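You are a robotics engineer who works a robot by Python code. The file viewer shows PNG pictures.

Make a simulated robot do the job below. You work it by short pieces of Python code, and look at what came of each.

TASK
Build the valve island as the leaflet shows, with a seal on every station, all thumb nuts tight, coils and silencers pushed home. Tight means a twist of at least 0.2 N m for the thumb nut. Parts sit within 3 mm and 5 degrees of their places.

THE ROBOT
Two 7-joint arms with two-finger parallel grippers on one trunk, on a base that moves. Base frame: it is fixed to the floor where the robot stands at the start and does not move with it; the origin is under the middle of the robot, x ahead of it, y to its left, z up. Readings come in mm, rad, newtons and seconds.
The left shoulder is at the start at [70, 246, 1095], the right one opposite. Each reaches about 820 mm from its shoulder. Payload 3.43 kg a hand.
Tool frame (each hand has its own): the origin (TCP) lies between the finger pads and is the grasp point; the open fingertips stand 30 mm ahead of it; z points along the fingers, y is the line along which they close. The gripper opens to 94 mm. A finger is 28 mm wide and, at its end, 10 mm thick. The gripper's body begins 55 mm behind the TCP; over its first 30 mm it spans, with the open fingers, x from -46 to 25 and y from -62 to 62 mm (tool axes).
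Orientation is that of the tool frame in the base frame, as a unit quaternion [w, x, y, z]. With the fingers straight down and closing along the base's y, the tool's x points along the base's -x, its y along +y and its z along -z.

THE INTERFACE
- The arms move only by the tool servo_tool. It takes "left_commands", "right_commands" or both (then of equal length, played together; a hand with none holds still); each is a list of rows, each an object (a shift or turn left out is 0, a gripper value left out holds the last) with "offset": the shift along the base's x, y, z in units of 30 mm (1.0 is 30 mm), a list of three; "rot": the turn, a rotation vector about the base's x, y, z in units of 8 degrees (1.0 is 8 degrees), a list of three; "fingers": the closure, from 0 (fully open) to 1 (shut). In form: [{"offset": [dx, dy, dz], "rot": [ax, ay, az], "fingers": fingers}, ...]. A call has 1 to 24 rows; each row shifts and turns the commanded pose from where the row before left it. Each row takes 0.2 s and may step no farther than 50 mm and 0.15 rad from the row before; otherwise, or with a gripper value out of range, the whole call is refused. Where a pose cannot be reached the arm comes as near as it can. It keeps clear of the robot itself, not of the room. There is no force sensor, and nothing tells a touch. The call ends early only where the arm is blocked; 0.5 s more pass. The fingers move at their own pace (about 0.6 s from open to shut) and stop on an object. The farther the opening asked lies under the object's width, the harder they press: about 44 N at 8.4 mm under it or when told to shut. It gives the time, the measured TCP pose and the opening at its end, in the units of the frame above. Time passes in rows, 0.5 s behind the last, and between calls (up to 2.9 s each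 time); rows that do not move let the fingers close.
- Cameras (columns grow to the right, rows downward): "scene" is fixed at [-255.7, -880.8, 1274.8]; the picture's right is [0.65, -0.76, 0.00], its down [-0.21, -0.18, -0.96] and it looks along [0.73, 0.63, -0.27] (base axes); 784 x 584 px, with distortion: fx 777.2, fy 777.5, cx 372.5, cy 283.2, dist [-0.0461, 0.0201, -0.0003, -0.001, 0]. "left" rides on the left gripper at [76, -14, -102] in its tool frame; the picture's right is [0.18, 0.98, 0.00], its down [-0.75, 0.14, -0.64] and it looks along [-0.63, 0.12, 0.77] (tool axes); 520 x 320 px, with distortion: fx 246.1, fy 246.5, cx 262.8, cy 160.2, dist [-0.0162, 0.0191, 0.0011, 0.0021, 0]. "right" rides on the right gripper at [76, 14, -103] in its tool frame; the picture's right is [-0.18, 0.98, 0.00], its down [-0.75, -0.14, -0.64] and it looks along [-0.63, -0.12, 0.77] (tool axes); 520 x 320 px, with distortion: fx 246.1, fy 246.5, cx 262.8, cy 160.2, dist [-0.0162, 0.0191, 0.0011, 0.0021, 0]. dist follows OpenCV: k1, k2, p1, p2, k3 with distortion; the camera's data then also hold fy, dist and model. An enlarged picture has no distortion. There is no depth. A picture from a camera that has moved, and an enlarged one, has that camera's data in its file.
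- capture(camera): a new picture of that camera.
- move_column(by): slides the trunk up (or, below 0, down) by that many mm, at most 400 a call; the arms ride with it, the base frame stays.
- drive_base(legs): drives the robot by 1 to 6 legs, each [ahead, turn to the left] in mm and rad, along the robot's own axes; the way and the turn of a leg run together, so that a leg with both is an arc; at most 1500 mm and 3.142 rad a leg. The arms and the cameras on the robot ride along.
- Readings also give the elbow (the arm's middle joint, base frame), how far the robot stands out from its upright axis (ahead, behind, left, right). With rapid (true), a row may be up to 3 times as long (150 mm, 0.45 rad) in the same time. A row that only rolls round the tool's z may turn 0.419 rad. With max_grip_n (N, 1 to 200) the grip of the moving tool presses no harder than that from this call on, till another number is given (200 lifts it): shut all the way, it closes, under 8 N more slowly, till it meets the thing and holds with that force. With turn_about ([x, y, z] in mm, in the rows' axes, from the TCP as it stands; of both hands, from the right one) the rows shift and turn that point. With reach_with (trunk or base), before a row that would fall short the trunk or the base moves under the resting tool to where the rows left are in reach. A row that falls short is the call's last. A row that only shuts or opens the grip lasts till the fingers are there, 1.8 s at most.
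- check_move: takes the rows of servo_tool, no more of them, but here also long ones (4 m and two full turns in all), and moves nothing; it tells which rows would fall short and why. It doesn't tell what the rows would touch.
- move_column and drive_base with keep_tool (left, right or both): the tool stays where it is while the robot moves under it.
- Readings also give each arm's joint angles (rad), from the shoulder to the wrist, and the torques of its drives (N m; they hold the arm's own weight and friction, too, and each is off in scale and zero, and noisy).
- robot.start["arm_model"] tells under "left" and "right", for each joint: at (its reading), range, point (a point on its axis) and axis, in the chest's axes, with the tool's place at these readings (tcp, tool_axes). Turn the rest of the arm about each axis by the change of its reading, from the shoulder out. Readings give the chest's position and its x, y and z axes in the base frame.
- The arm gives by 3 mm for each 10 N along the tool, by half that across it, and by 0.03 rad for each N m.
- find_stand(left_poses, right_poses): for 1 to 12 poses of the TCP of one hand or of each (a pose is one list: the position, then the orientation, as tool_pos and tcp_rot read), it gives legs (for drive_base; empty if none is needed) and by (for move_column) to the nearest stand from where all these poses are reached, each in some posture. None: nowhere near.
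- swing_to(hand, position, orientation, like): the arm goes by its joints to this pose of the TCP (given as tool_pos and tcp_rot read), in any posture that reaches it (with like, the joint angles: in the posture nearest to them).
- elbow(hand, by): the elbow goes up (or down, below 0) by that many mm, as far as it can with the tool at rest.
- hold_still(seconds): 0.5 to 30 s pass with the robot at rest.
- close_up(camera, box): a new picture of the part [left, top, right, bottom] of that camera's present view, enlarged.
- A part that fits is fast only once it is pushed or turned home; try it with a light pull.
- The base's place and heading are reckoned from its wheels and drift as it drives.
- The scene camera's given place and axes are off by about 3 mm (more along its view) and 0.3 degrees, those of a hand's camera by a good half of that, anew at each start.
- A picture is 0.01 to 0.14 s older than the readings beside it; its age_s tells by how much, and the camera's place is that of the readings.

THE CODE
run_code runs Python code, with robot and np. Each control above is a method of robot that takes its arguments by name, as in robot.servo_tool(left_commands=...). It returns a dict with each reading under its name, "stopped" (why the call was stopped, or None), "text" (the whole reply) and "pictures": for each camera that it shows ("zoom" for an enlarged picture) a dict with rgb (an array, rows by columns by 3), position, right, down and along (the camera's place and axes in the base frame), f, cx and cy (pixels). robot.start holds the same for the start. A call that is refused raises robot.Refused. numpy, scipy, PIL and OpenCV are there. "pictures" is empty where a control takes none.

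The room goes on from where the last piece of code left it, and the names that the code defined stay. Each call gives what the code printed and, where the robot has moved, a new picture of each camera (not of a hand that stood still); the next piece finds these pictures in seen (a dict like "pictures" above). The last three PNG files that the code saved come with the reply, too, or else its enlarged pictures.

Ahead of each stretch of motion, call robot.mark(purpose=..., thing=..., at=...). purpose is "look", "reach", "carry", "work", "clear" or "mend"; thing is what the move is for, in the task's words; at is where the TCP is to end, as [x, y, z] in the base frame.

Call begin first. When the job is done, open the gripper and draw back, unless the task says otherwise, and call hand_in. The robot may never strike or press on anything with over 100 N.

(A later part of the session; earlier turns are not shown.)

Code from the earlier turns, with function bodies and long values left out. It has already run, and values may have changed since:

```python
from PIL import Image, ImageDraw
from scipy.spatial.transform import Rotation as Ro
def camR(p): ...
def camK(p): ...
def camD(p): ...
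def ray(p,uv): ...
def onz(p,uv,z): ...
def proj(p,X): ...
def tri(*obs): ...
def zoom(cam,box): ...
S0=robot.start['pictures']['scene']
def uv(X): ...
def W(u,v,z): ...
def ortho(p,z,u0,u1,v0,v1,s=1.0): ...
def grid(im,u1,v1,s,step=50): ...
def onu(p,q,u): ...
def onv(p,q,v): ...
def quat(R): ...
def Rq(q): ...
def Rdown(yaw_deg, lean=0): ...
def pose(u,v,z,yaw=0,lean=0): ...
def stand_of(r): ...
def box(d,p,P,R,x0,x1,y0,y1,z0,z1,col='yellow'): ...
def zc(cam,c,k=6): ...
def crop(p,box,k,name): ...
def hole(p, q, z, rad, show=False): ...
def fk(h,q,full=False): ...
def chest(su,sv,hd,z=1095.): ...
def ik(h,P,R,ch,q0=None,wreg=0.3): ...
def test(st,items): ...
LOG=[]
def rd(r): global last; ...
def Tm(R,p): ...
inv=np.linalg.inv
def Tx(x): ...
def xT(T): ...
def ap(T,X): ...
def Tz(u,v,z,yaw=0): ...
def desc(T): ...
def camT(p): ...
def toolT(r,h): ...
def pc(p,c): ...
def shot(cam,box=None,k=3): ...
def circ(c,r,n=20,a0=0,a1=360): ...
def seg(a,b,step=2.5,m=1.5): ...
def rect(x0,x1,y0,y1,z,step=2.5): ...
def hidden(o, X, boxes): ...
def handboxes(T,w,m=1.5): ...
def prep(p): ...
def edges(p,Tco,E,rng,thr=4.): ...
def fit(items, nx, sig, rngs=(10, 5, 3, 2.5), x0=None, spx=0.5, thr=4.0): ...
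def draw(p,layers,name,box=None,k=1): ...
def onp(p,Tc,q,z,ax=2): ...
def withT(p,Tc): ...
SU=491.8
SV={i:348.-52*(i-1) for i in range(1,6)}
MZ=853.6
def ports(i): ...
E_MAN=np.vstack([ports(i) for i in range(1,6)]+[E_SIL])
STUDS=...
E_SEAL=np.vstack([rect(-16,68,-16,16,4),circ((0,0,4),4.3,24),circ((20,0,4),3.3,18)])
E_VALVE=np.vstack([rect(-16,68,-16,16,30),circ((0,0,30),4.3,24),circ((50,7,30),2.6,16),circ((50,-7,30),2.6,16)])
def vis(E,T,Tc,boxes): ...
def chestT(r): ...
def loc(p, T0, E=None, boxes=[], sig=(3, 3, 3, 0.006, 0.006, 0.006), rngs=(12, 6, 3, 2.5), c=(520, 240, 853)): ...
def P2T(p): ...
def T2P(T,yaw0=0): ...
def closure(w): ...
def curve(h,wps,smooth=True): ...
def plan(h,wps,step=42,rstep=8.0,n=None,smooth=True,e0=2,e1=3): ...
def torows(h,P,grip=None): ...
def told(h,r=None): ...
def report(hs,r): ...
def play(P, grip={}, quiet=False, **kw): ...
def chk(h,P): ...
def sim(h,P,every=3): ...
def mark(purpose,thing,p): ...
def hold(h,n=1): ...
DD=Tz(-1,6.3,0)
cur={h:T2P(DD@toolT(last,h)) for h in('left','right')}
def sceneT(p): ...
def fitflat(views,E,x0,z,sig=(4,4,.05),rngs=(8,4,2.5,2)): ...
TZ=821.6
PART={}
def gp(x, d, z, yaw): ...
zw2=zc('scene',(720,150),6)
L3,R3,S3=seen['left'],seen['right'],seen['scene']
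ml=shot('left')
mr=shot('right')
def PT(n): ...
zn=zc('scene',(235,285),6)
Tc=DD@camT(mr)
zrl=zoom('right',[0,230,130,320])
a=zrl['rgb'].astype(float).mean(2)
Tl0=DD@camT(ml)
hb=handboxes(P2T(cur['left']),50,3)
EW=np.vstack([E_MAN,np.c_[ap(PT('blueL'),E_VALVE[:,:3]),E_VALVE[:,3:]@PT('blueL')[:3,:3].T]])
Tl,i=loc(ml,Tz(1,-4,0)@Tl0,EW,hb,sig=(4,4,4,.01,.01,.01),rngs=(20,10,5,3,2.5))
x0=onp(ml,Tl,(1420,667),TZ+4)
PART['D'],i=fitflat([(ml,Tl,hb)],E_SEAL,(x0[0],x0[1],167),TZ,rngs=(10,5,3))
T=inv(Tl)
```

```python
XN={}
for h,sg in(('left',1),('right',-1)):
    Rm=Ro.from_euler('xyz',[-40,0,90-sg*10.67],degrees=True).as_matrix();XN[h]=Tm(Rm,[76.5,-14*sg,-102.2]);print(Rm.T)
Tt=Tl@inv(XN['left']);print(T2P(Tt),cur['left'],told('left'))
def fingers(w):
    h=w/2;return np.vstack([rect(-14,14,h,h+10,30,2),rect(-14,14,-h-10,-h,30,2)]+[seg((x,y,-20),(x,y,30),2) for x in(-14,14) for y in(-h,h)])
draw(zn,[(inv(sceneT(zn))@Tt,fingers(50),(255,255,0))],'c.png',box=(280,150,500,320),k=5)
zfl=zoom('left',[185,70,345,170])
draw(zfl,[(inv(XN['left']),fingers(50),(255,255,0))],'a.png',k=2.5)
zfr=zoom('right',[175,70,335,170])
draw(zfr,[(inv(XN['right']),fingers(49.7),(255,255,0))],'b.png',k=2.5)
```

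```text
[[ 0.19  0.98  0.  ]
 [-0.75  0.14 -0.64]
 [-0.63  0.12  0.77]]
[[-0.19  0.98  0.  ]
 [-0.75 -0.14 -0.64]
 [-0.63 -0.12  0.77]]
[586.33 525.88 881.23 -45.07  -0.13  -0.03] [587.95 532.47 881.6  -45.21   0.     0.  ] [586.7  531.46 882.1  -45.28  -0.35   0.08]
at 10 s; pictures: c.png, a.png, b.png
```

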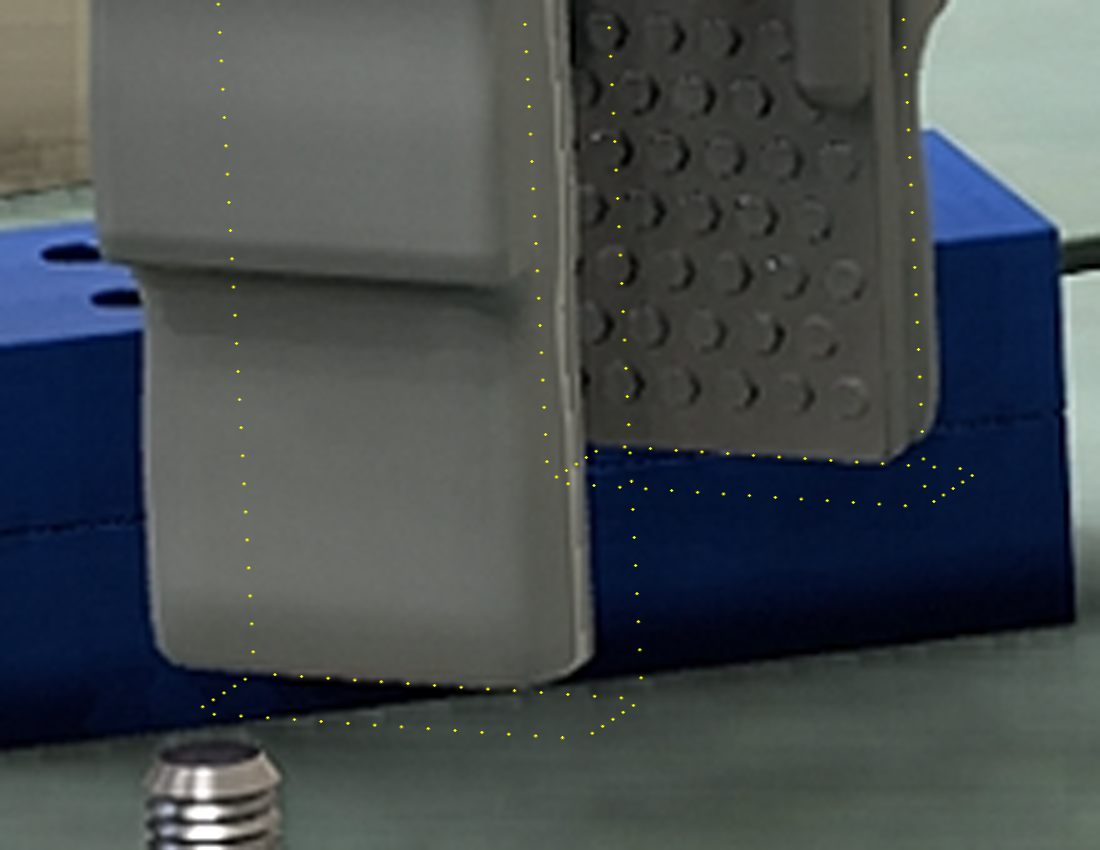

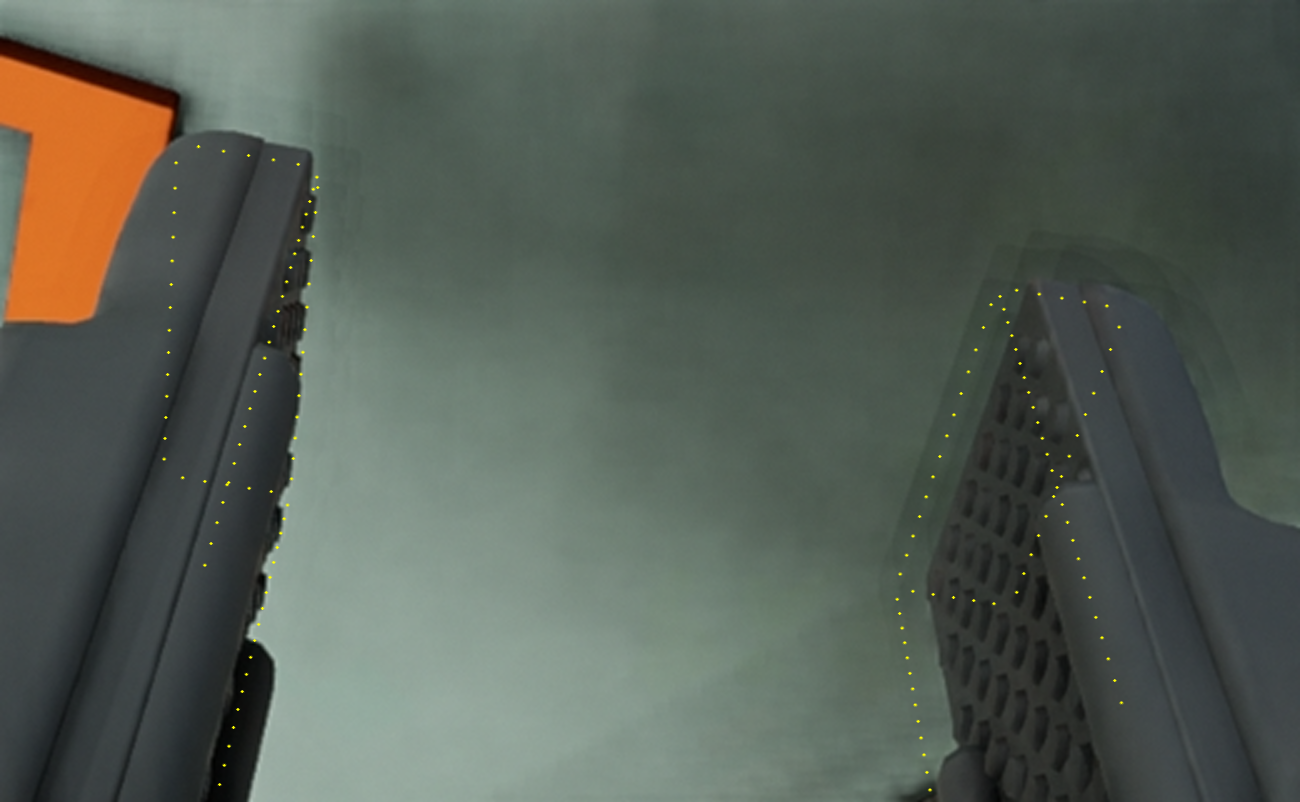

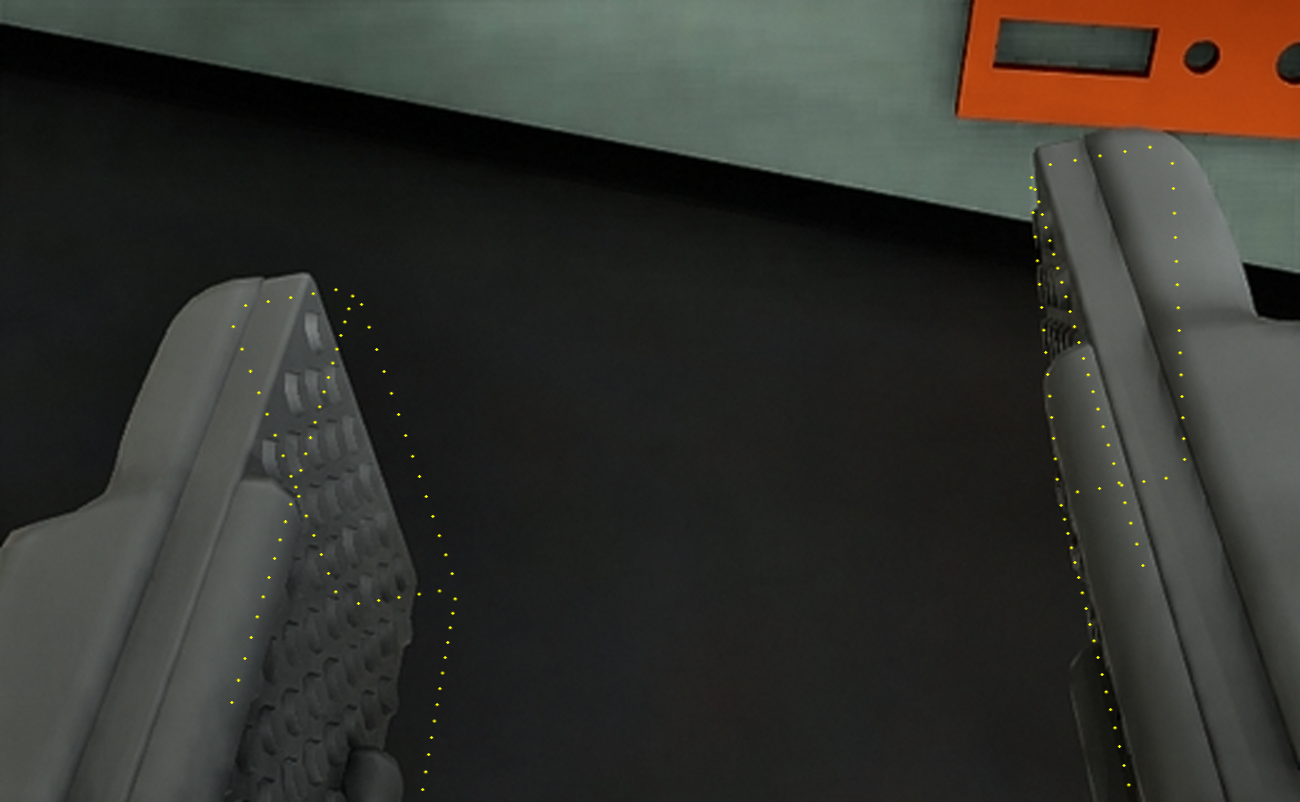

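```python
XC={'left':XN['left'].copy(),'right':XN['right'].copy()}
XC['left'][:3,3]+=[-3.6,-0.5,3.0];XC['right'][:3,3]+=[-3.6,0.5,3.0]
OBS=[('left',0,toolT(last,'left'),camT(ml),Tl)]
cur['left']=T2P(Tl@inv(XC['left']));print(cur['left'])
g=gp(PART['C'],20,TZ+30.4,PART['C'][2]-180);print(g)
PL=plan('left',[g+[1.5,6,20,0,0,0],g+[0,0,8,0,0,0],g],step=30)
print(PL)
mark('reach','seal',g)
r=play({'left':PL})
ml=shot('left')
hb=handboxes(P2T(cur['left']),50,3)
Tc=P2T(cur['left'])@XC['left']
def wE(T,E): return np.c_[ap(T,E[:,:3]),E[:,3:]@T[:3,:3].T]
Tl,i=loc(ml,Tc,np.vstack([E_MAN,wE(PT('C'),E_SEAL)]),hb,rngs=(12,6,3,2.5));print(T2P(Tl@inv(XC['left'])),i)
draw(ml,[(inv(Tl)@PT('C'),E_SEAL,(0,255,0)),(inv(Tl),E_MAN,(255,0,0))],'a.png')
```

```text
[584.15 528.77 884.24 -45.07  -0.13  -0.03]
[571.15 453.66 852.   -53.1    0.     0.  ]
[[582.21 515.52 884.01 -47.01  -0.1   -0.03]
 [578.13 489.17 881.58 -50.62  -0.04  -0.01]
 [573.56 463.89 874.29 -53.01  -0.    -0.  ]
 [571.17 453.71 860.93 -53.1    0.     0.  ]
 [571.15 453.66 852.   -53.1    0.     0.  ]]
left t 12.0 cmd [571.15 453.66 852.   -53.1    0.     0.  ] | read-cmd [ 3.45  2.96 -3.1   0.02  0.21 -0.29] w 49.9 q [2.066, 0.169, 0.819, 1.62, -0.698, -1.134, 0.082] elb [ 340.  623. 1214.]
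[571.03 454.71 853.19 -52.86   0.13  -0.24] {'n': 132, 'of': 138, 'med': 0.12, 'inl': 1.0, 'sd': array([0.45, 0.28, 0.06, 0.  , 0.  , 0.  ])}
at 12 s; pictures: scene, left, a.png
```

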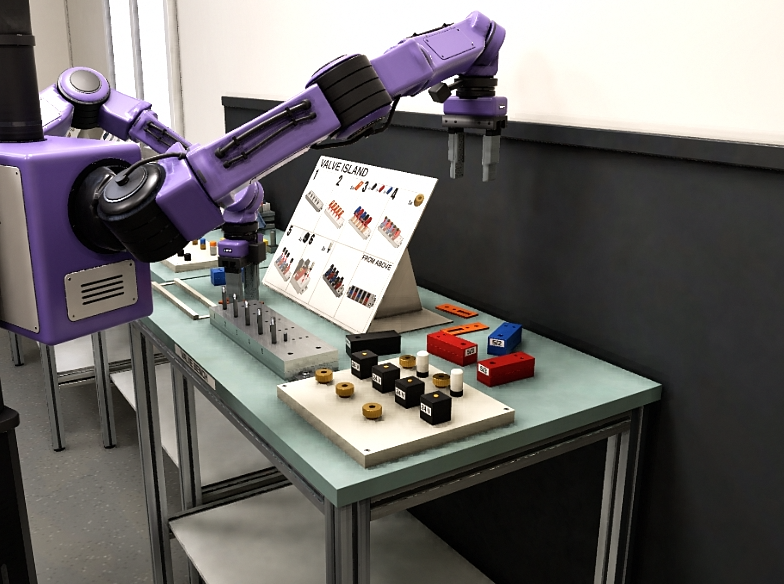

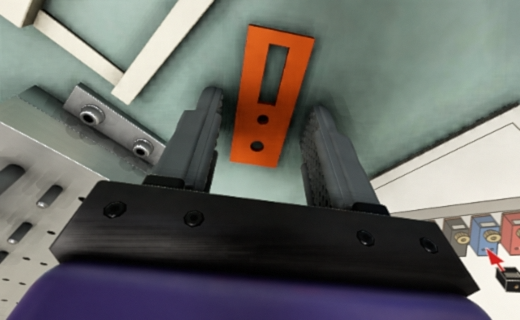

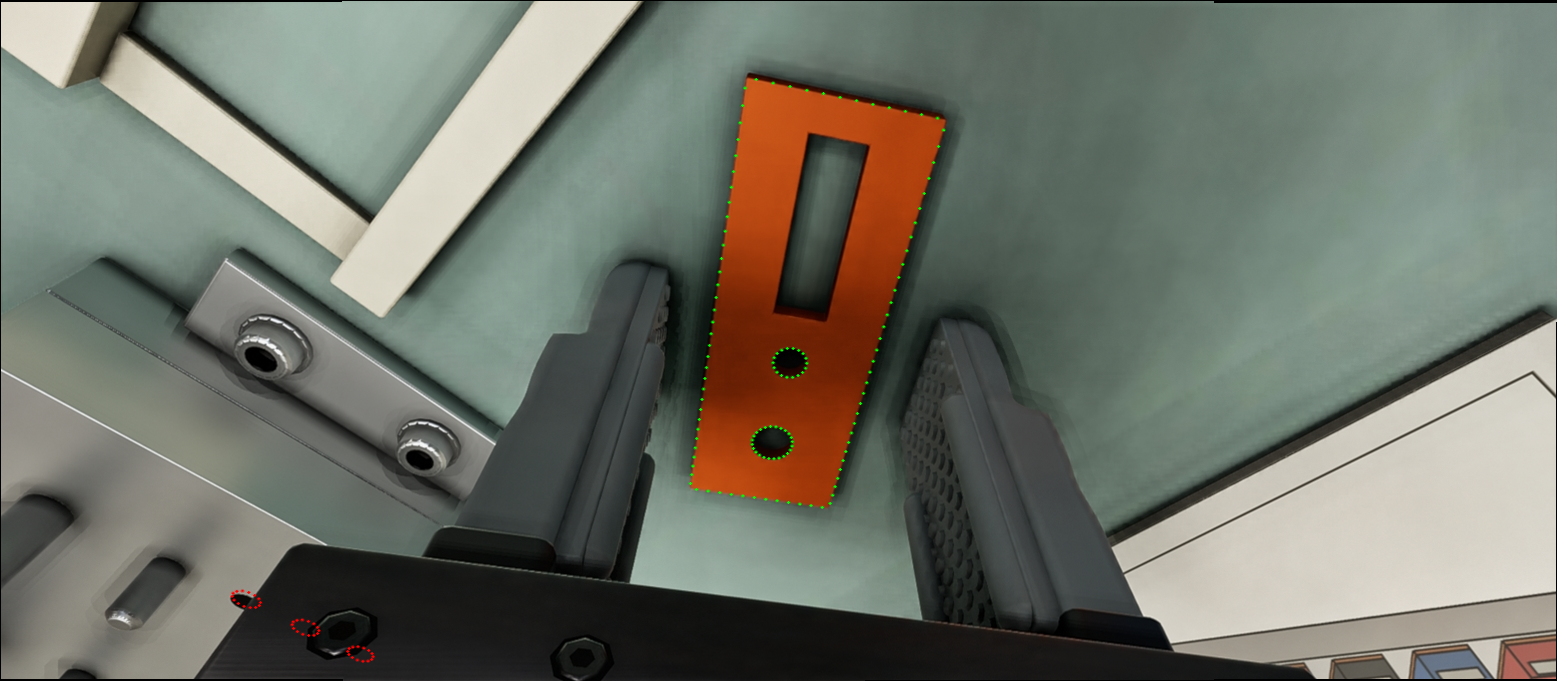

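```python
print([l['left_joint torques'] for l in LOG[-2:]])
OBS.append(('left',0,toolT(last,'left'),camT(ml),Tl))
cur['left']=T2P(Tl@inv(XC['left']));g=cur['left'].copy();g[2]-=0.7
mark('reach','seal',g)
r=play({'left':np.array([g,g,g])},grip={'left':{0:0}})
def held(h,p,Tg,E,boxes,sig=(2,1,1.5,.02,.03,.02),rngs=(10,5,3,2.5)):
    # Tg: guess of part -> tool
    X=XC[h];E=vis(E,Tg,X,boxes)
    x,i=fit([(p,lambda x: inv(X)@Tg@Tx(x),E)],6,np.array(sig),rngs);return Tg@Tx(x),i
if 27<r['left_grip_width']<34:
    tgt=np.array([SU+20,SV[1],932.5,-180,0,0])
    PL=plan('left',[g+[0,0,30,-8,0,0],(548,418,938,-110,0,0),tgt])
    print(len(PL));mark('carry','seal',tgt)
    r=play({'left':PL})
```

```text
[[15.56, 0.48, 7.08, -5.11, -0.09, -0.06, 0.03], [13.43, 0.34, 6.87, -4.92, 0.19, 0.06, -0.08]]
left t 12.7 cmd [571.03 454.71 852.49 -52.86   0.13  -0.24] | read-cmd [ 3.5   1.48 -3.59 -0.22 -0.16  0.4 ] w 41.3 q [2.066, 0.168, 0.82, 1.616, -0.691, -1.14, 0.08] elb [ 337.  621. 1213.]
STOPPED stopped in row 1 (left hand): the arm was blocked; the commanded pose is now the measured one time: 12.7
left_tool_pos: [684.4, 255.4, 848.9]
left_tcp_rot: [-0.001, 0.578, 0.816, -0.001]
left_grip_width: 41.3
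left_joint angles: [2.066, 0.168, 0.82, 1.616, -0.691, -1.14, 0.08]
left_joint torques: [15.85, 0.67, 6.92, -4.57, -0.05, -0.07, -0.1]
left_elbow: [508.0, 483.9, 1213.4]
right_tool_pos: [825.0, -174.9, 1119.8]
right_tcp_rot: [-0.001, -0.037, 0.999, 0.0]
right_grip_width: 49.6
right_jo
at 13 s; pictures: scene, left
```

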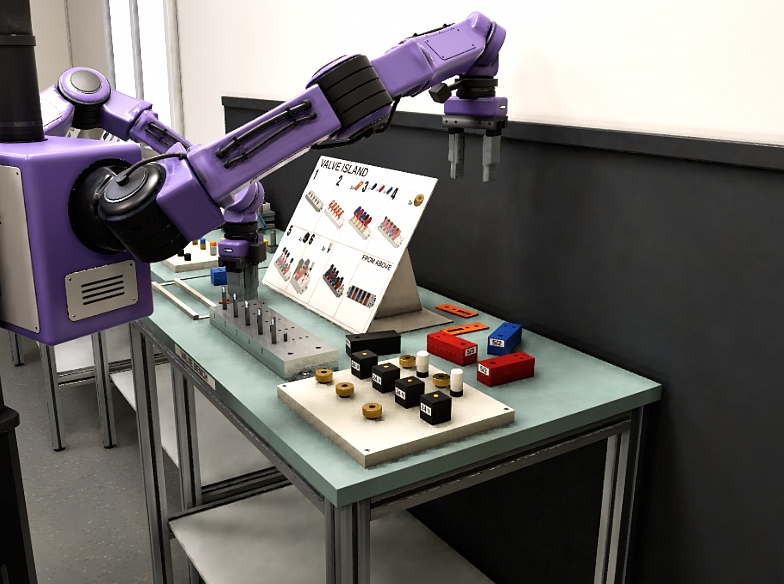

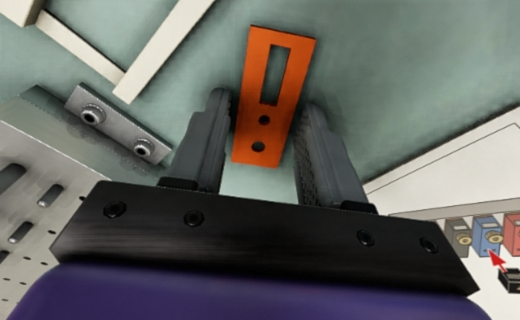

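```python
print(r['text'])
ml=shot('left',[170,10,350,180])
Tc=P2T(cur['left'])@XC['left']
Tl,i=loc(ml,Tc,wE(PT('C'),E_SEAL),handboxes(P2T(cur['left']),41,2),rngs=(12,6,3,2.5));print(T2P(Tl@inv(XC['left'])),i)
print(robot.capture(camera='left')['text'])
```

```text
time: 12.7
left_tool_pos: [684.4, 255.4, 848.9]
left_tcp_rot: [-0.001, 0.578, 0.816, -0.001]
left_grip_width: 41.3
left_joint angles: [2.066, 0.168, 0.82, 1.616, -0.691, -1.14, 0.08]
left_joint torques: [15.85, 0.67, 6.92, -4.57, -0.05, -0.07, -0.1]
left_elbow: [508.0, 483.9, 1213.4]
right_tool_pos: [825.0, -174.9, 1119.8]
right_tcp_rot: [-0.001, -0.037, 0.999, 0.0]
right_grip_width: 49.6
right_joint angles: [2.236, 0.649, 0.909, 0.841, -0.274, -2.192, 0.836]
right_joint torques: [18.36, -5.47, 6.17, -4.59, 0.02, 0.13, 0.03]
right_elbow: [499.0, -195.9, 1230.2]
left joints allow a turn about the tool's z of: [3.491, -2.618]
trunk travel left (down, up): [-676.0, 164.0]
robot x, y, heading: [193.6, 184.6, 0.074]
stands out: [661.0, 272.0, 344.0, 482.0]
chest position: [197.4, 185.4, 1095.6]
chest axes: [[0.9974, 0.0726, -0.0003], [-0.0726, 0.9974, 0.0001], [0.0003, -0.0001, 1.0]]
stopped in row 1 (left hand): the arm was blocked; the commanded pose is now the measured one
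[570.33 454.29 853.07 -52.94  -0.01  -0.15] {'n': 132, 'of': 132, 'med': 0.12, 'inl': 1.0, 'sd': array([0.45, 0.28, 0.06, 0.  , 0.  , 0.  ])}
taken
at 13 s; pictures: 141_zoom.png, 142_zoom.png, 143_zoom.png
```

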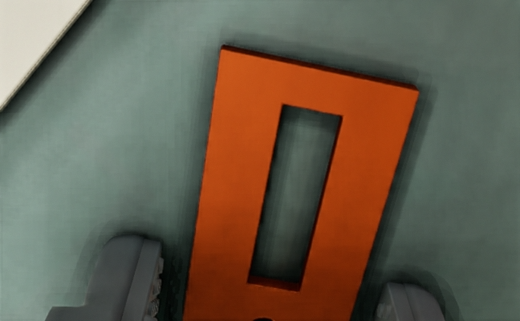

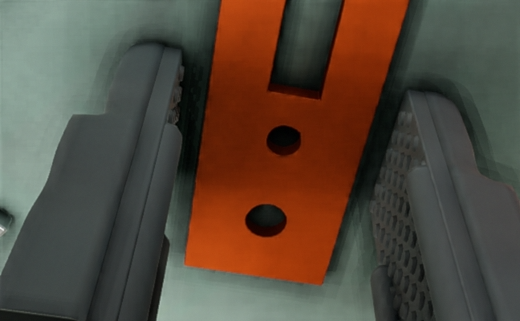

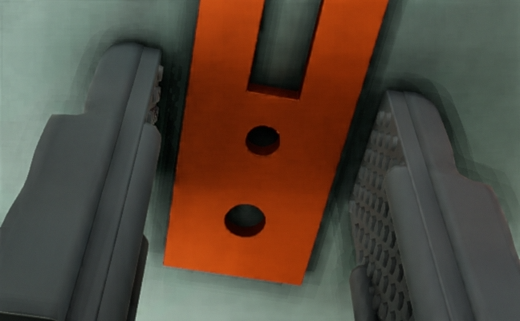

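```python
for h in XC: XC[h][2,3]-=1.5
cur['left']=T2P(Tl@inv(XC['left']));g=cur['left'].copy();g[2]+=0.5;print(g)
mark('reach','seal',g)
r=play({'left':np.array([g,g])},grip={'left':{0:0}})
if 27<r['left_grip_width']<34 and not r['stopped']:
    tgt=np.array([SU+20,SV[1],932.,-180,0,0])
    PL=plan('left',[g+[0,0,30,-8,0,0],(548,418,938,-110,0,0),tgt])
    print(len(PL));mark('carry','seal',tgt)
    r=play({'left':PL})
```

```text
[570.34 454.29 852.07 -52.94  -0.01  -0.15]
left t 13.4 cmd [570.34 454.29 852.07 -52.94  -0.01  -0.15] | read-cmd [ 4.22  1.8  -3.17 -0.13 -0.01  0.31] w 31.4 q [2.066, 0.168, 0.82, 1.616, -0.691, -1.14, 0.08] elb [ 337.  621. 1213.]
18
left t 17.5 cmd [ 511.8  348.   932.  -180.     0.     0. ] | read-cmd [ 3.52  1.57 -1.2   0.06  0.05  0.34] w 31.4 q [1.895, 0.22, 1.351, 1.787, -0.794, -1.641, -1.524] elb [ 345.  631. 1183.]
at 17 s; pictures: scene, left
```

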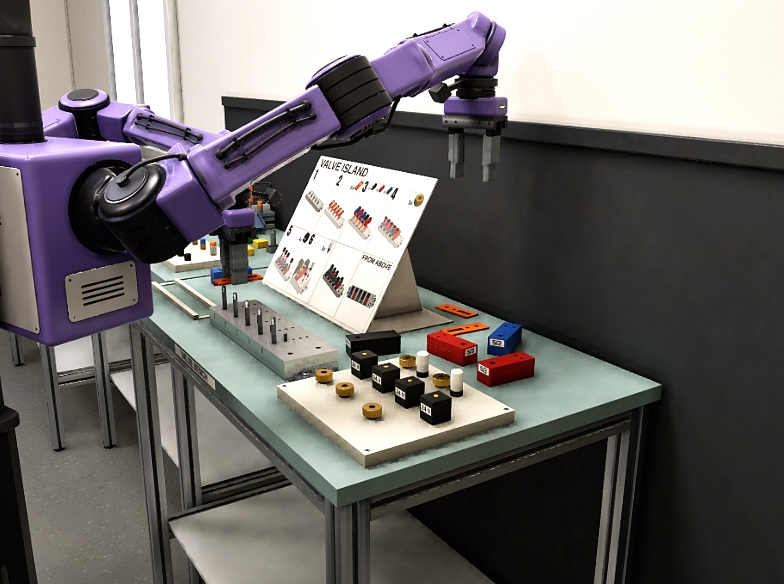

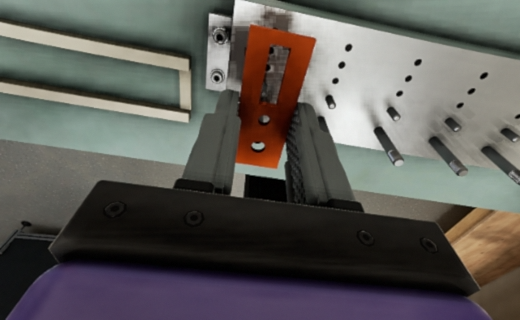

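```python
def studtop(i): return circ((SU,SV[i],MZ+43.5),2.6,12)
def hover_meas(h,Tg,E,Ew,w,part_h,extra=[],mbox=None,sc=True,name='a.png',scfit=True,rngs=(14,7,3.5,2.5)):
    m=shot(h,mbox);Tt=P2T(cur[h]);Tc0=Tt@XC[h]
    hb=handboxes(Tt,w,1.5);pb=[(Tt@Tg,(-18,-18,0),(70,18,part_h))] if np.isscalar(part_h) else [(Tt@Tg,part_h[0],part_h[1])]
    Tc,i1=loc(m,Tc0,Ew,hb+pb+extra,sig=(3,3,3,.01,.01,.01),rngs=rngs)
    Tp,i2=held(h,m,Tg,E,handboxes(np.eye(4),w,0.7),rngs=rngs)
    Tt=Tc@inv(XC[h]);Pw=Tt@Tp
    print('tool',T2P(Tt,cur[h][3]),'d',T2P(Tt,cur[h][3])-cur[h],i1);print('in hand',desc(Tp),i2);print('part (hand cam)',desc(Pw))
    draw(m,[(inv(Tc),Ew,(255,0,0)),(inv(Tc)@Pw,E,(0,255,0))],name)
    out=dict(m=m,Tt=Tt,Tp=Tp,Pw=Pw,Tc=Tc)
    if sc:
        q=pc(S0,ap(inv(sceneT(S0)),Pw[:3,3]+[20,0,-10]));s=zc('scene',q,6);Ts_=sceneT(s);out['s']=s
        if scfit:
            Es=vis(E,Pw,Ts_,handboxes(Tt,w,1.5)+STUDS)
            x,i3=fit([(s,lambda x: inv(Ts_)@Pw@Tx(x),Es),(m,lambda x: inv(Tc)@Pw@Tx(x),vis(E,Pw,Tc,handboxes(Tt,w,.7)))],6,np.array((1,1,1,.01,.01,.01)),(4,3,2))
            out['Pj']=Pw@Tx(x);print('part (both)',desc(out['Pj']),i3)
        q=pc(s,ap(inv(Ts_),Pw[:3,3]+[20,0,-8]))
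        draw(s,[(inv(Ts_)@Pw,E,(0,255,0)),(inv(Ts_),np.vstack([studtop(i) for i in SV]),(255,0,0))],'b.png',box=(q[0]-170,q[1]-120,q[0]+170,q[1]+120),k=3)
    return out
def grasp(d,zoff,rev):  # part -> tool
    return Tm(np.diag([1.,-1,-1]) if rev else np.diag([-1.,1,-1]),[-d if rev else d,0,zoff])
M=hover_meas('left',grasp(20,30.3,True),E_SEAL,E_MAN,32,4)
```

```text
tool [ 514.75  347.54  932.52 -179.89    0.34    0.54] d [ 2.95 -0.46  0.52  0.11  0.34  0.54] {'n': 133, 'of': 208, 'med': 0.38, 'inl': 1.0, 'sd': array([0.22, 0.46, 0.37, 0.  , 0.  , 0.  ])}
in hand [ -20.16   -0.31   28.46 -178.51   -0.47    0.33] {'n': 96, 'of': 100, 'med': 0.27, 'inl': 0.8, 'sd': array([0.05, 0.04, 0.09, 0.01, 0.  , 0.  ])}
part (hand cam) [494.42 348.08 904.18   2.02   0.81  -0.22]
part (both) [494.17 347.96 903.74   0.76   1.36  -0.24] {'n': 137, 'of': 186, 'med': 0.53, 'inl': 0.74, 'sd': array([0.02, 0.03, 0.05, 0.  , 0.  , 0.  ])}
at 17 s; pictures: a.png, b.png
```

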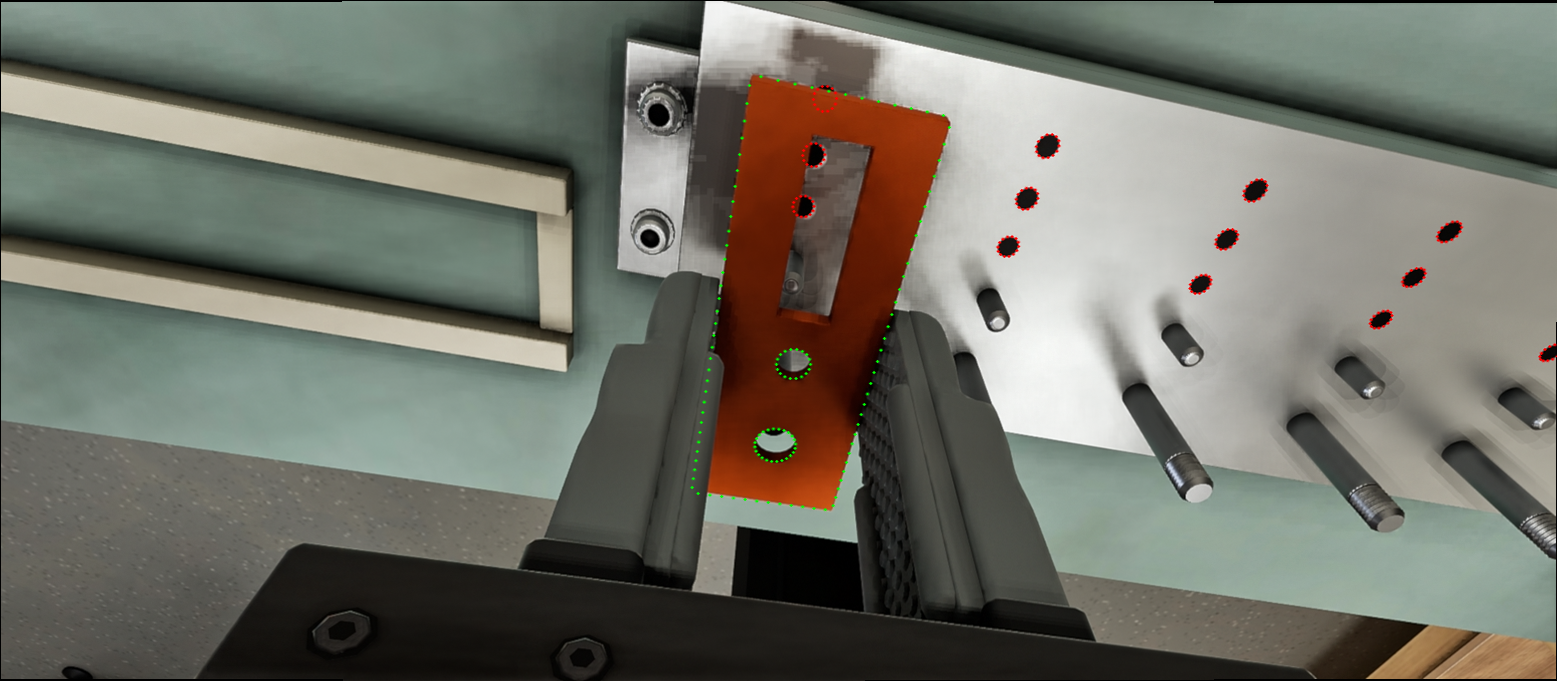

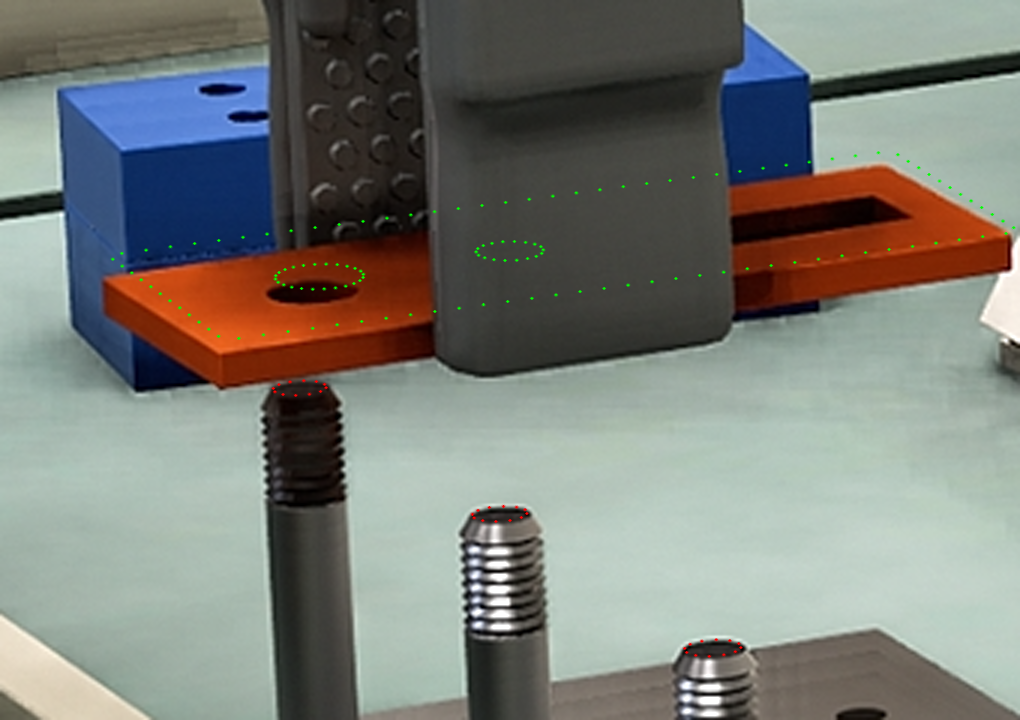

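```python
src3=r'''
def boxsil(eye,lo,hi,inner=False,step=2.5):
    # edges of a box seen from eye (box frame): silhouette, and with inner also the visible creases
    lo=np.array(lo,float);hi=np.array(hi,float);b=[lo,hi];out=[]
    fv=lambda ax,s: (eye[ax]>hi[ax]) if s else (eye[ax]<lo[ax])
    for ax in range(3):
        a1,a2=[k for k in range(3) if k!=ax]
        for s1 in(0,1):
            for s2 in(0,1):
                n=int(fv(a1,s1))+int(fv(a2,s2))
                if (n==1 or (inner and n==2)) and hi[ax]-lo[ax]>5:
                    p=np.zeros(3);p[a1]=b[s1][a1];p[a2]=b[s2][a2];q=p.copy();p[ax]=lo[ax];q[ax]=hi[ax];out.append(seg(p,q,step))
    return np.vstack(out)
def mSEAL(eye): return np.vstack([boxsil(eye,(-16,-16,0),(68,16,4)),circ((0,0,4),4.3,24),circ((20,0,4),3.3,18)])
def mVALVE(eye): return np.vstack([boxsil(eye,(-16,-16,0),(68,16,30)),circ((0,0,30),4.3,24),circ((50,7,30),2.6,16),circ((50,-7,30),2.6,16)])
def mBLANK(eye): return mVALVE(eye)[:-32]
mSEAL.box=((-17,-17,0),(69,17,4));mVALVE.box=mBLANK.box=((-17,-17,0),(69,17,30))
def eyeof(Tc,P): return ap(inv(P),Tc[:3,3])
def studtop(i): return circ((SU,SV[i],MZ+43.5),2.6,12)
def joint(h,m,s,Tt,Tg,mod,Ew,w,wbox=[],sigc=(3,3,3,.01,.01,.01),sigp=(1.5,.7,1.5,.004,.02,.004),sbox=[]):
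    # Tt tool guess, Tg part->tool guess; returns tool pose, part->tool
    X=XC[h];Ts_=sceneT(s) if s is not None else None
    x=np.zeros(12);sig=np.r_[sigc,sigp]
    FT=lambda x: Tt@Tx(x[:6]);FP=lambda x: Tg@Tx(x[6:])
    for stage,rngs in enumerate([(14,7,4),(8,5,3),(3,2.5,2)]):
        T=FT(x);P=T@FP(x);Tc=T@X;hb=handboxes(T,w,1.2)
        Ewv=vis(Ew,np.eye(4),Tc,STUDS2+hb+[(P,)+mod.box]+wbox)
        Eh=vis(mod(eyeof(Tc,P)),P,Tc,handboxes(T,w,.5)+wbox)
        items=[(m,lambda x: inv(FT(x)@X),Ewv),(m,lambda x: inv(X)@FP(x),Eh)]
        if s is not None and stage>0:
            Es=vis(mod(eyeof(Ts_,P)),P,Ts_,hb+STUDS+wbox+sbox);items.append((s,lambda x: inv(Ts_)@FT(x)@FP(x),Es))
        x,i=fit(items,12,sig,rngs,x0=x)
    T=FT(x);P=T@FP(x)
    draw(m,[(inv(T@X),Ewv,(255,0,0)),(inv(X)@FP(x),Eh,(0,255,0))],'a.png')
    if s is not None:
        q=pc(s,ap(inv(Ts_),P[:3,3]+[20,0,0]))
        draw(s,[(inv(Ts_)@P,Es,(0,255,0)),(inv(Ts_),np.vstack([studtop(i) for i in SV]),(255,0,0))],'b.png',box=(q[0]-190,q[1]-150,q[0]+190,q[1]+110),k=2.5)
    i['sd']=i['sd'][[0,1,2,6,7,8]]
    print('tool',T2P(T,cur[h][3]),'d',T2P(T,cur[h][3])-cur[h]);print('in hand',desc(FP(x)),i);print('PART',desc(P))
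    return T,FP(x)
def sshot(X):
    return zc('scene',pc(S0,ap(inv(sceneT(S0)),np.array(X[:3],float))),6)
STUDS2=[(np.eye(4),(SU-5,SV[i]-5,MZ),(SU+5,SV[i]+5,MZ+42)) for i in SV]+STUDS[5:]
E_TOPS=np.vstack([studtop(i) for i in SV])
E_MAN2=np.vstack([E_MAN,E_TOPS])
'''
open('lib3.py','w').write(src3);exec(src3)
Tt,Tp=joint('left',M['m'],M['s'],P2T(cur['left']),grasp(20,29.6,True),mSEAL,E_MAN2,32)
```

```text
tool [ 514.75  347.58  932.32 -179.89    0.36    0.48] d [ 2.95 -0.42  0.32  0.11  0.36  0.48]
in hand [-21.    -0.    29.66 179.37   0.1    0.16] {'n': 339, 'of': 430, 'med': 0.37, 'inl': 0.9, 'sd': array([0.07, 0.05, 0.07, 0.03, 0.03, 0.06])}
PART [493.56 347.79 902.8   -0.16   0.26  -0.05]
at 17 s; pictures: a.png, b.png
```

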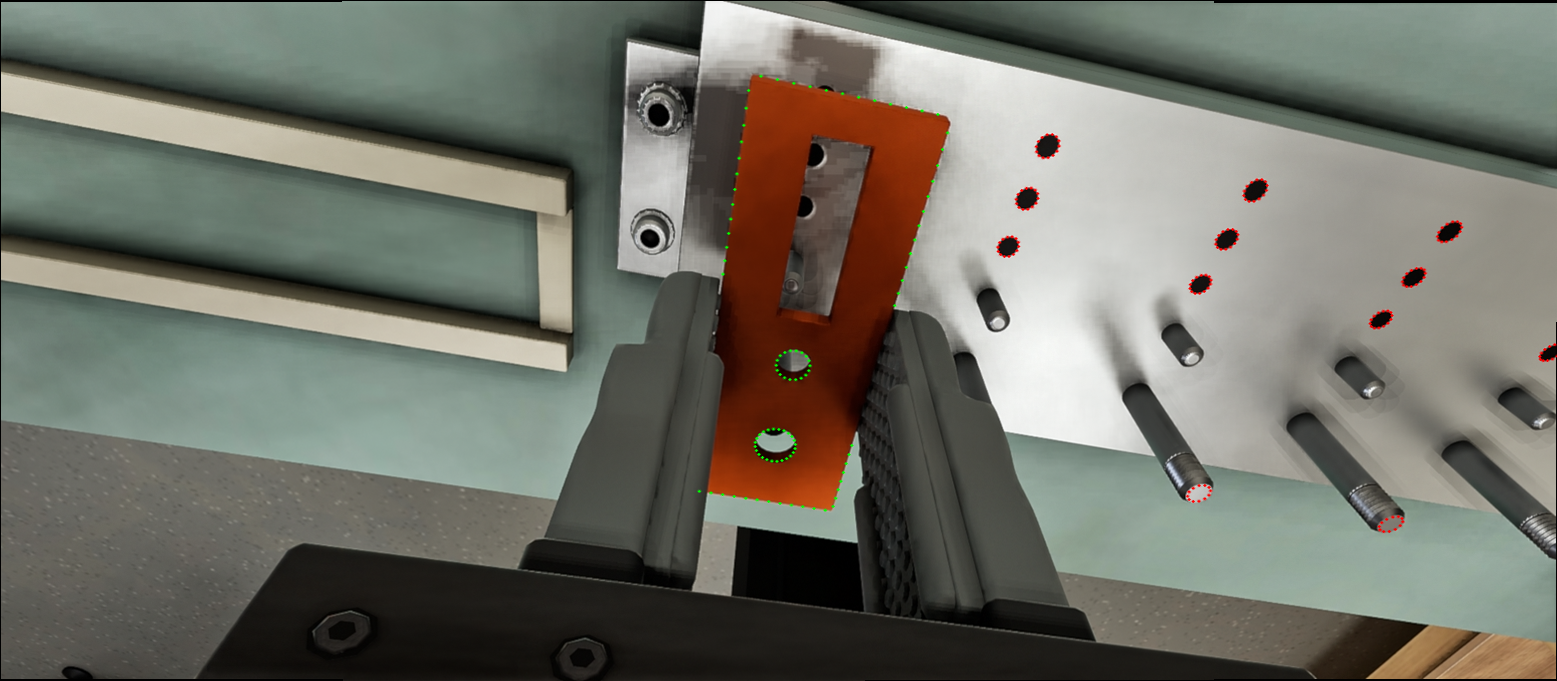

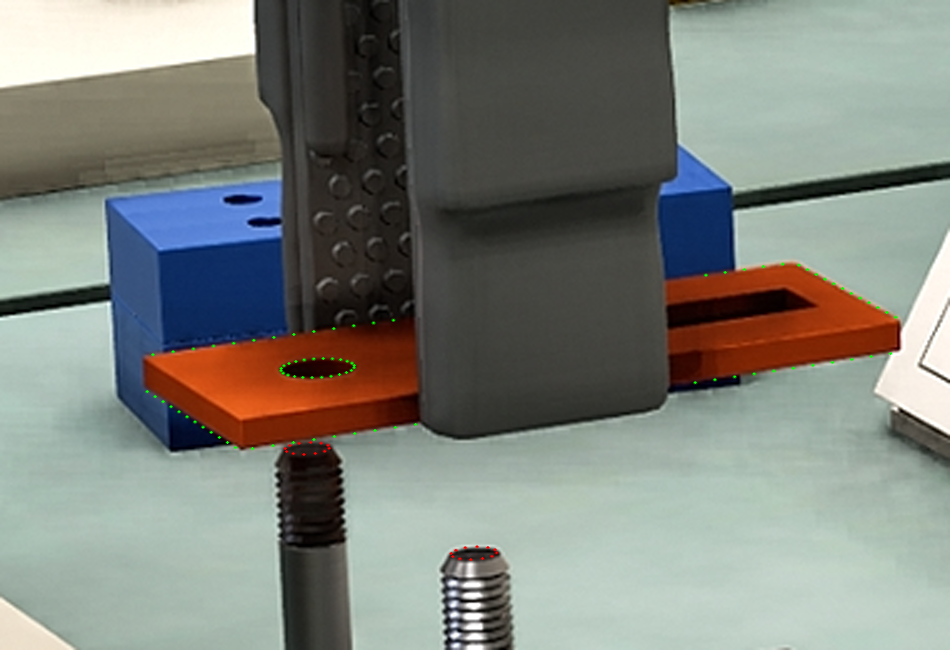

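```python
OBS.append(('left',0,toolT(last,'left'),camT(M['m']),Tt@XC['left']))
def toolfor(h,Tp,u,v,z,yaw=0): return T2P(Tz(u,v,z,yaw)@inv(Tp),cur[h][3])
cur['left']=T2P(Tt,cur['left'][3])
t1=toolfor('left',Tp,SU,SV[1],898.1)
mark('carry','seal',toolfor('left',Tp,SU,SV[1],MZ))
r=play({'left':np.array([t1+[0,0,1.5,0,0,0],t1])})
m=shot('left');s=sshot([SU+20,SV[1],895])
Tt,Tp=joint('left',m,s,P2T(cur['left']),Tp,mSEAL,E_MAN2,32)
```

```text
left t 18.1 cmd [ 512.85  347.73  927.73 -179.84    0.1     0.63] | read-cmd [-0.38  1.89 -0.93 -0.1  -0.04 -0.29] w 31.4 q [1.892, 0.222, 1.344, 1.796, -0.806, -1.63, -1.522] elb [ 347.  632. 1182.]
tool [ 512.88  347.48  928.23 -179.89    0.35    0.5 ] d [ 0.03 -0.25  0.51 -0.05  0.26 -0.13]
in hand [-20.99   0.    29.65 179.22   0.14   0.15] {'n': 336, 'of': 433, 'med': 0.36, 'inl': 0.9, 'sd': array([0.07, 0.05, 0.07, 0.03, 0.03, 0.06])}
PART [491.71 347.7  898.71  -0.28   0.21  -0.04]
at 18 s; pictures: scene, left, a.png, b.png
```

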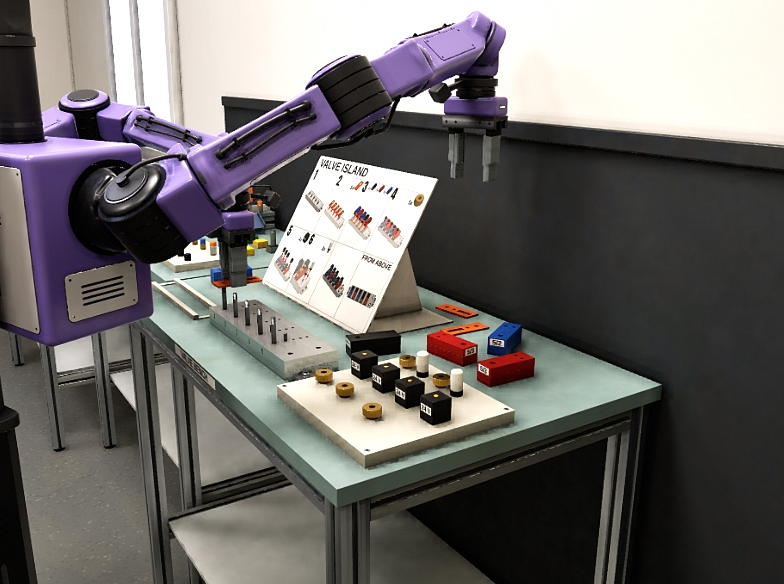

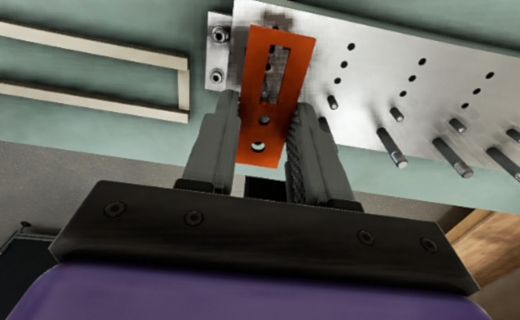

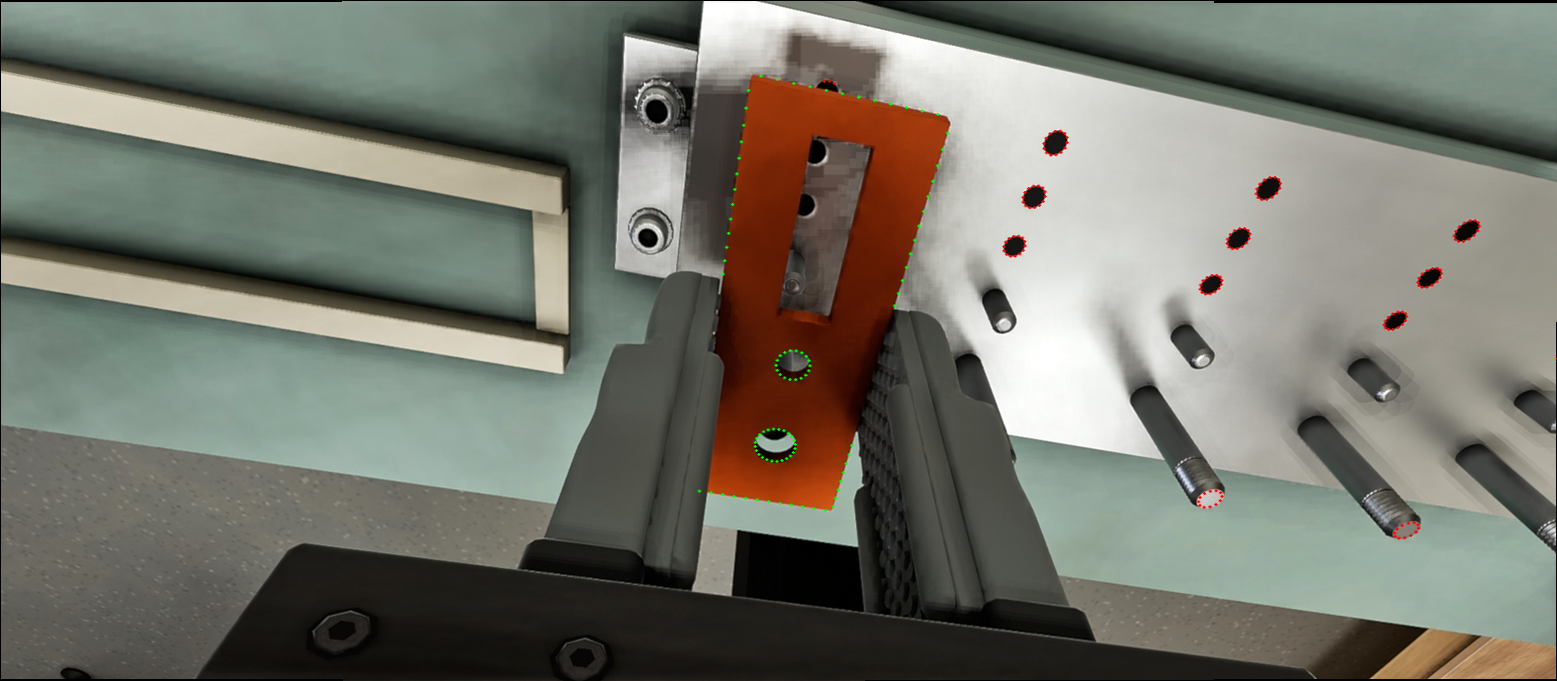

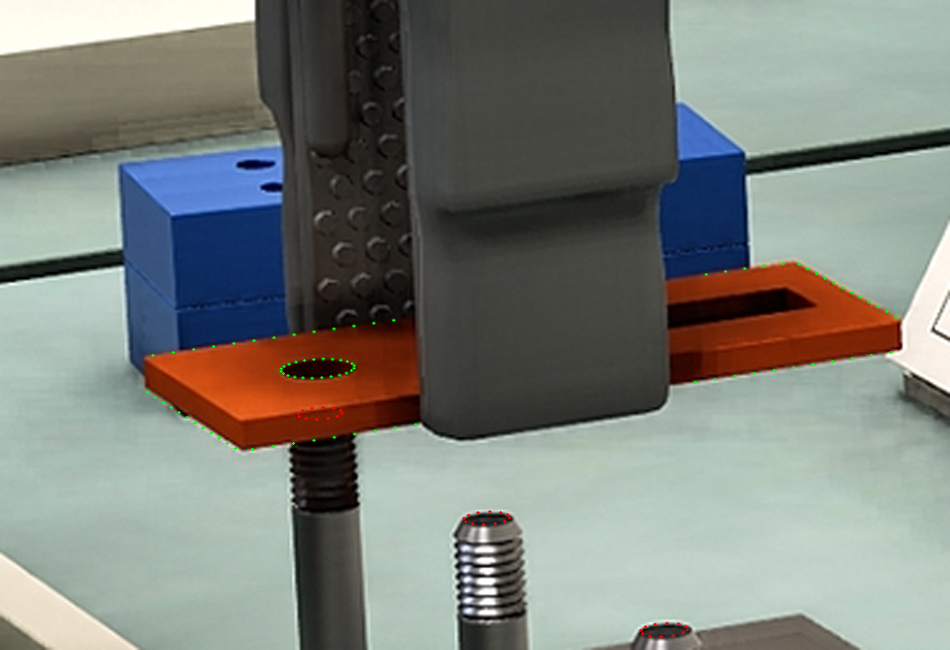

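```python
def down(h,steps,dxy=(0,0)):
    z=np.cumsum(steps);P=np.array([cur[h]]*len(z));P[:,2]-=z;P[:,0]+=dxy[0];P[:,1]+=dxy[1];return P
r=play({'left':down('left',[3,4,7,8,7,5,4,4,2.6],(0.05,0.2))})
m=shot('left');s=sshot([SU+20,SV[1],865])
Tt,Tp=joint('left',m,s,P2T(cur['left']),Tp,mSEAL,E_MAN2,32)
```

```text
left t 20.4 cmd [ 512.9   347.93  883.13 -179.84    0.1     0.63] | read-cmd [ 0.72  2.05 -0.73 -0.1  -0.17 -0.39] w 31.4 q [1.82, 0.206, 1.283, 1.796, -0.925, -1.543, -1.539] elb [ 353.  631. 1161.]
tool [ 512.78  348.04  883.84 -179.9     0.24    0.45] d [-0.12  0.11  0.71 -0.07  0.14 -0.18]
in hand [-21.02   0.07  29.92 178.97   0.08   0.14] {'n': 264, 'of': 420, 'med': 0.29, 'inl': 0.88, 'sd': array([0.05, 0.04, 0.06, 0.03, 0.03, 0.06])}
PART [491.63 348.16 854.01  -0.58   0.16  -0.05]
at 20 s; pictures: scene, left, a.png, b.png
```

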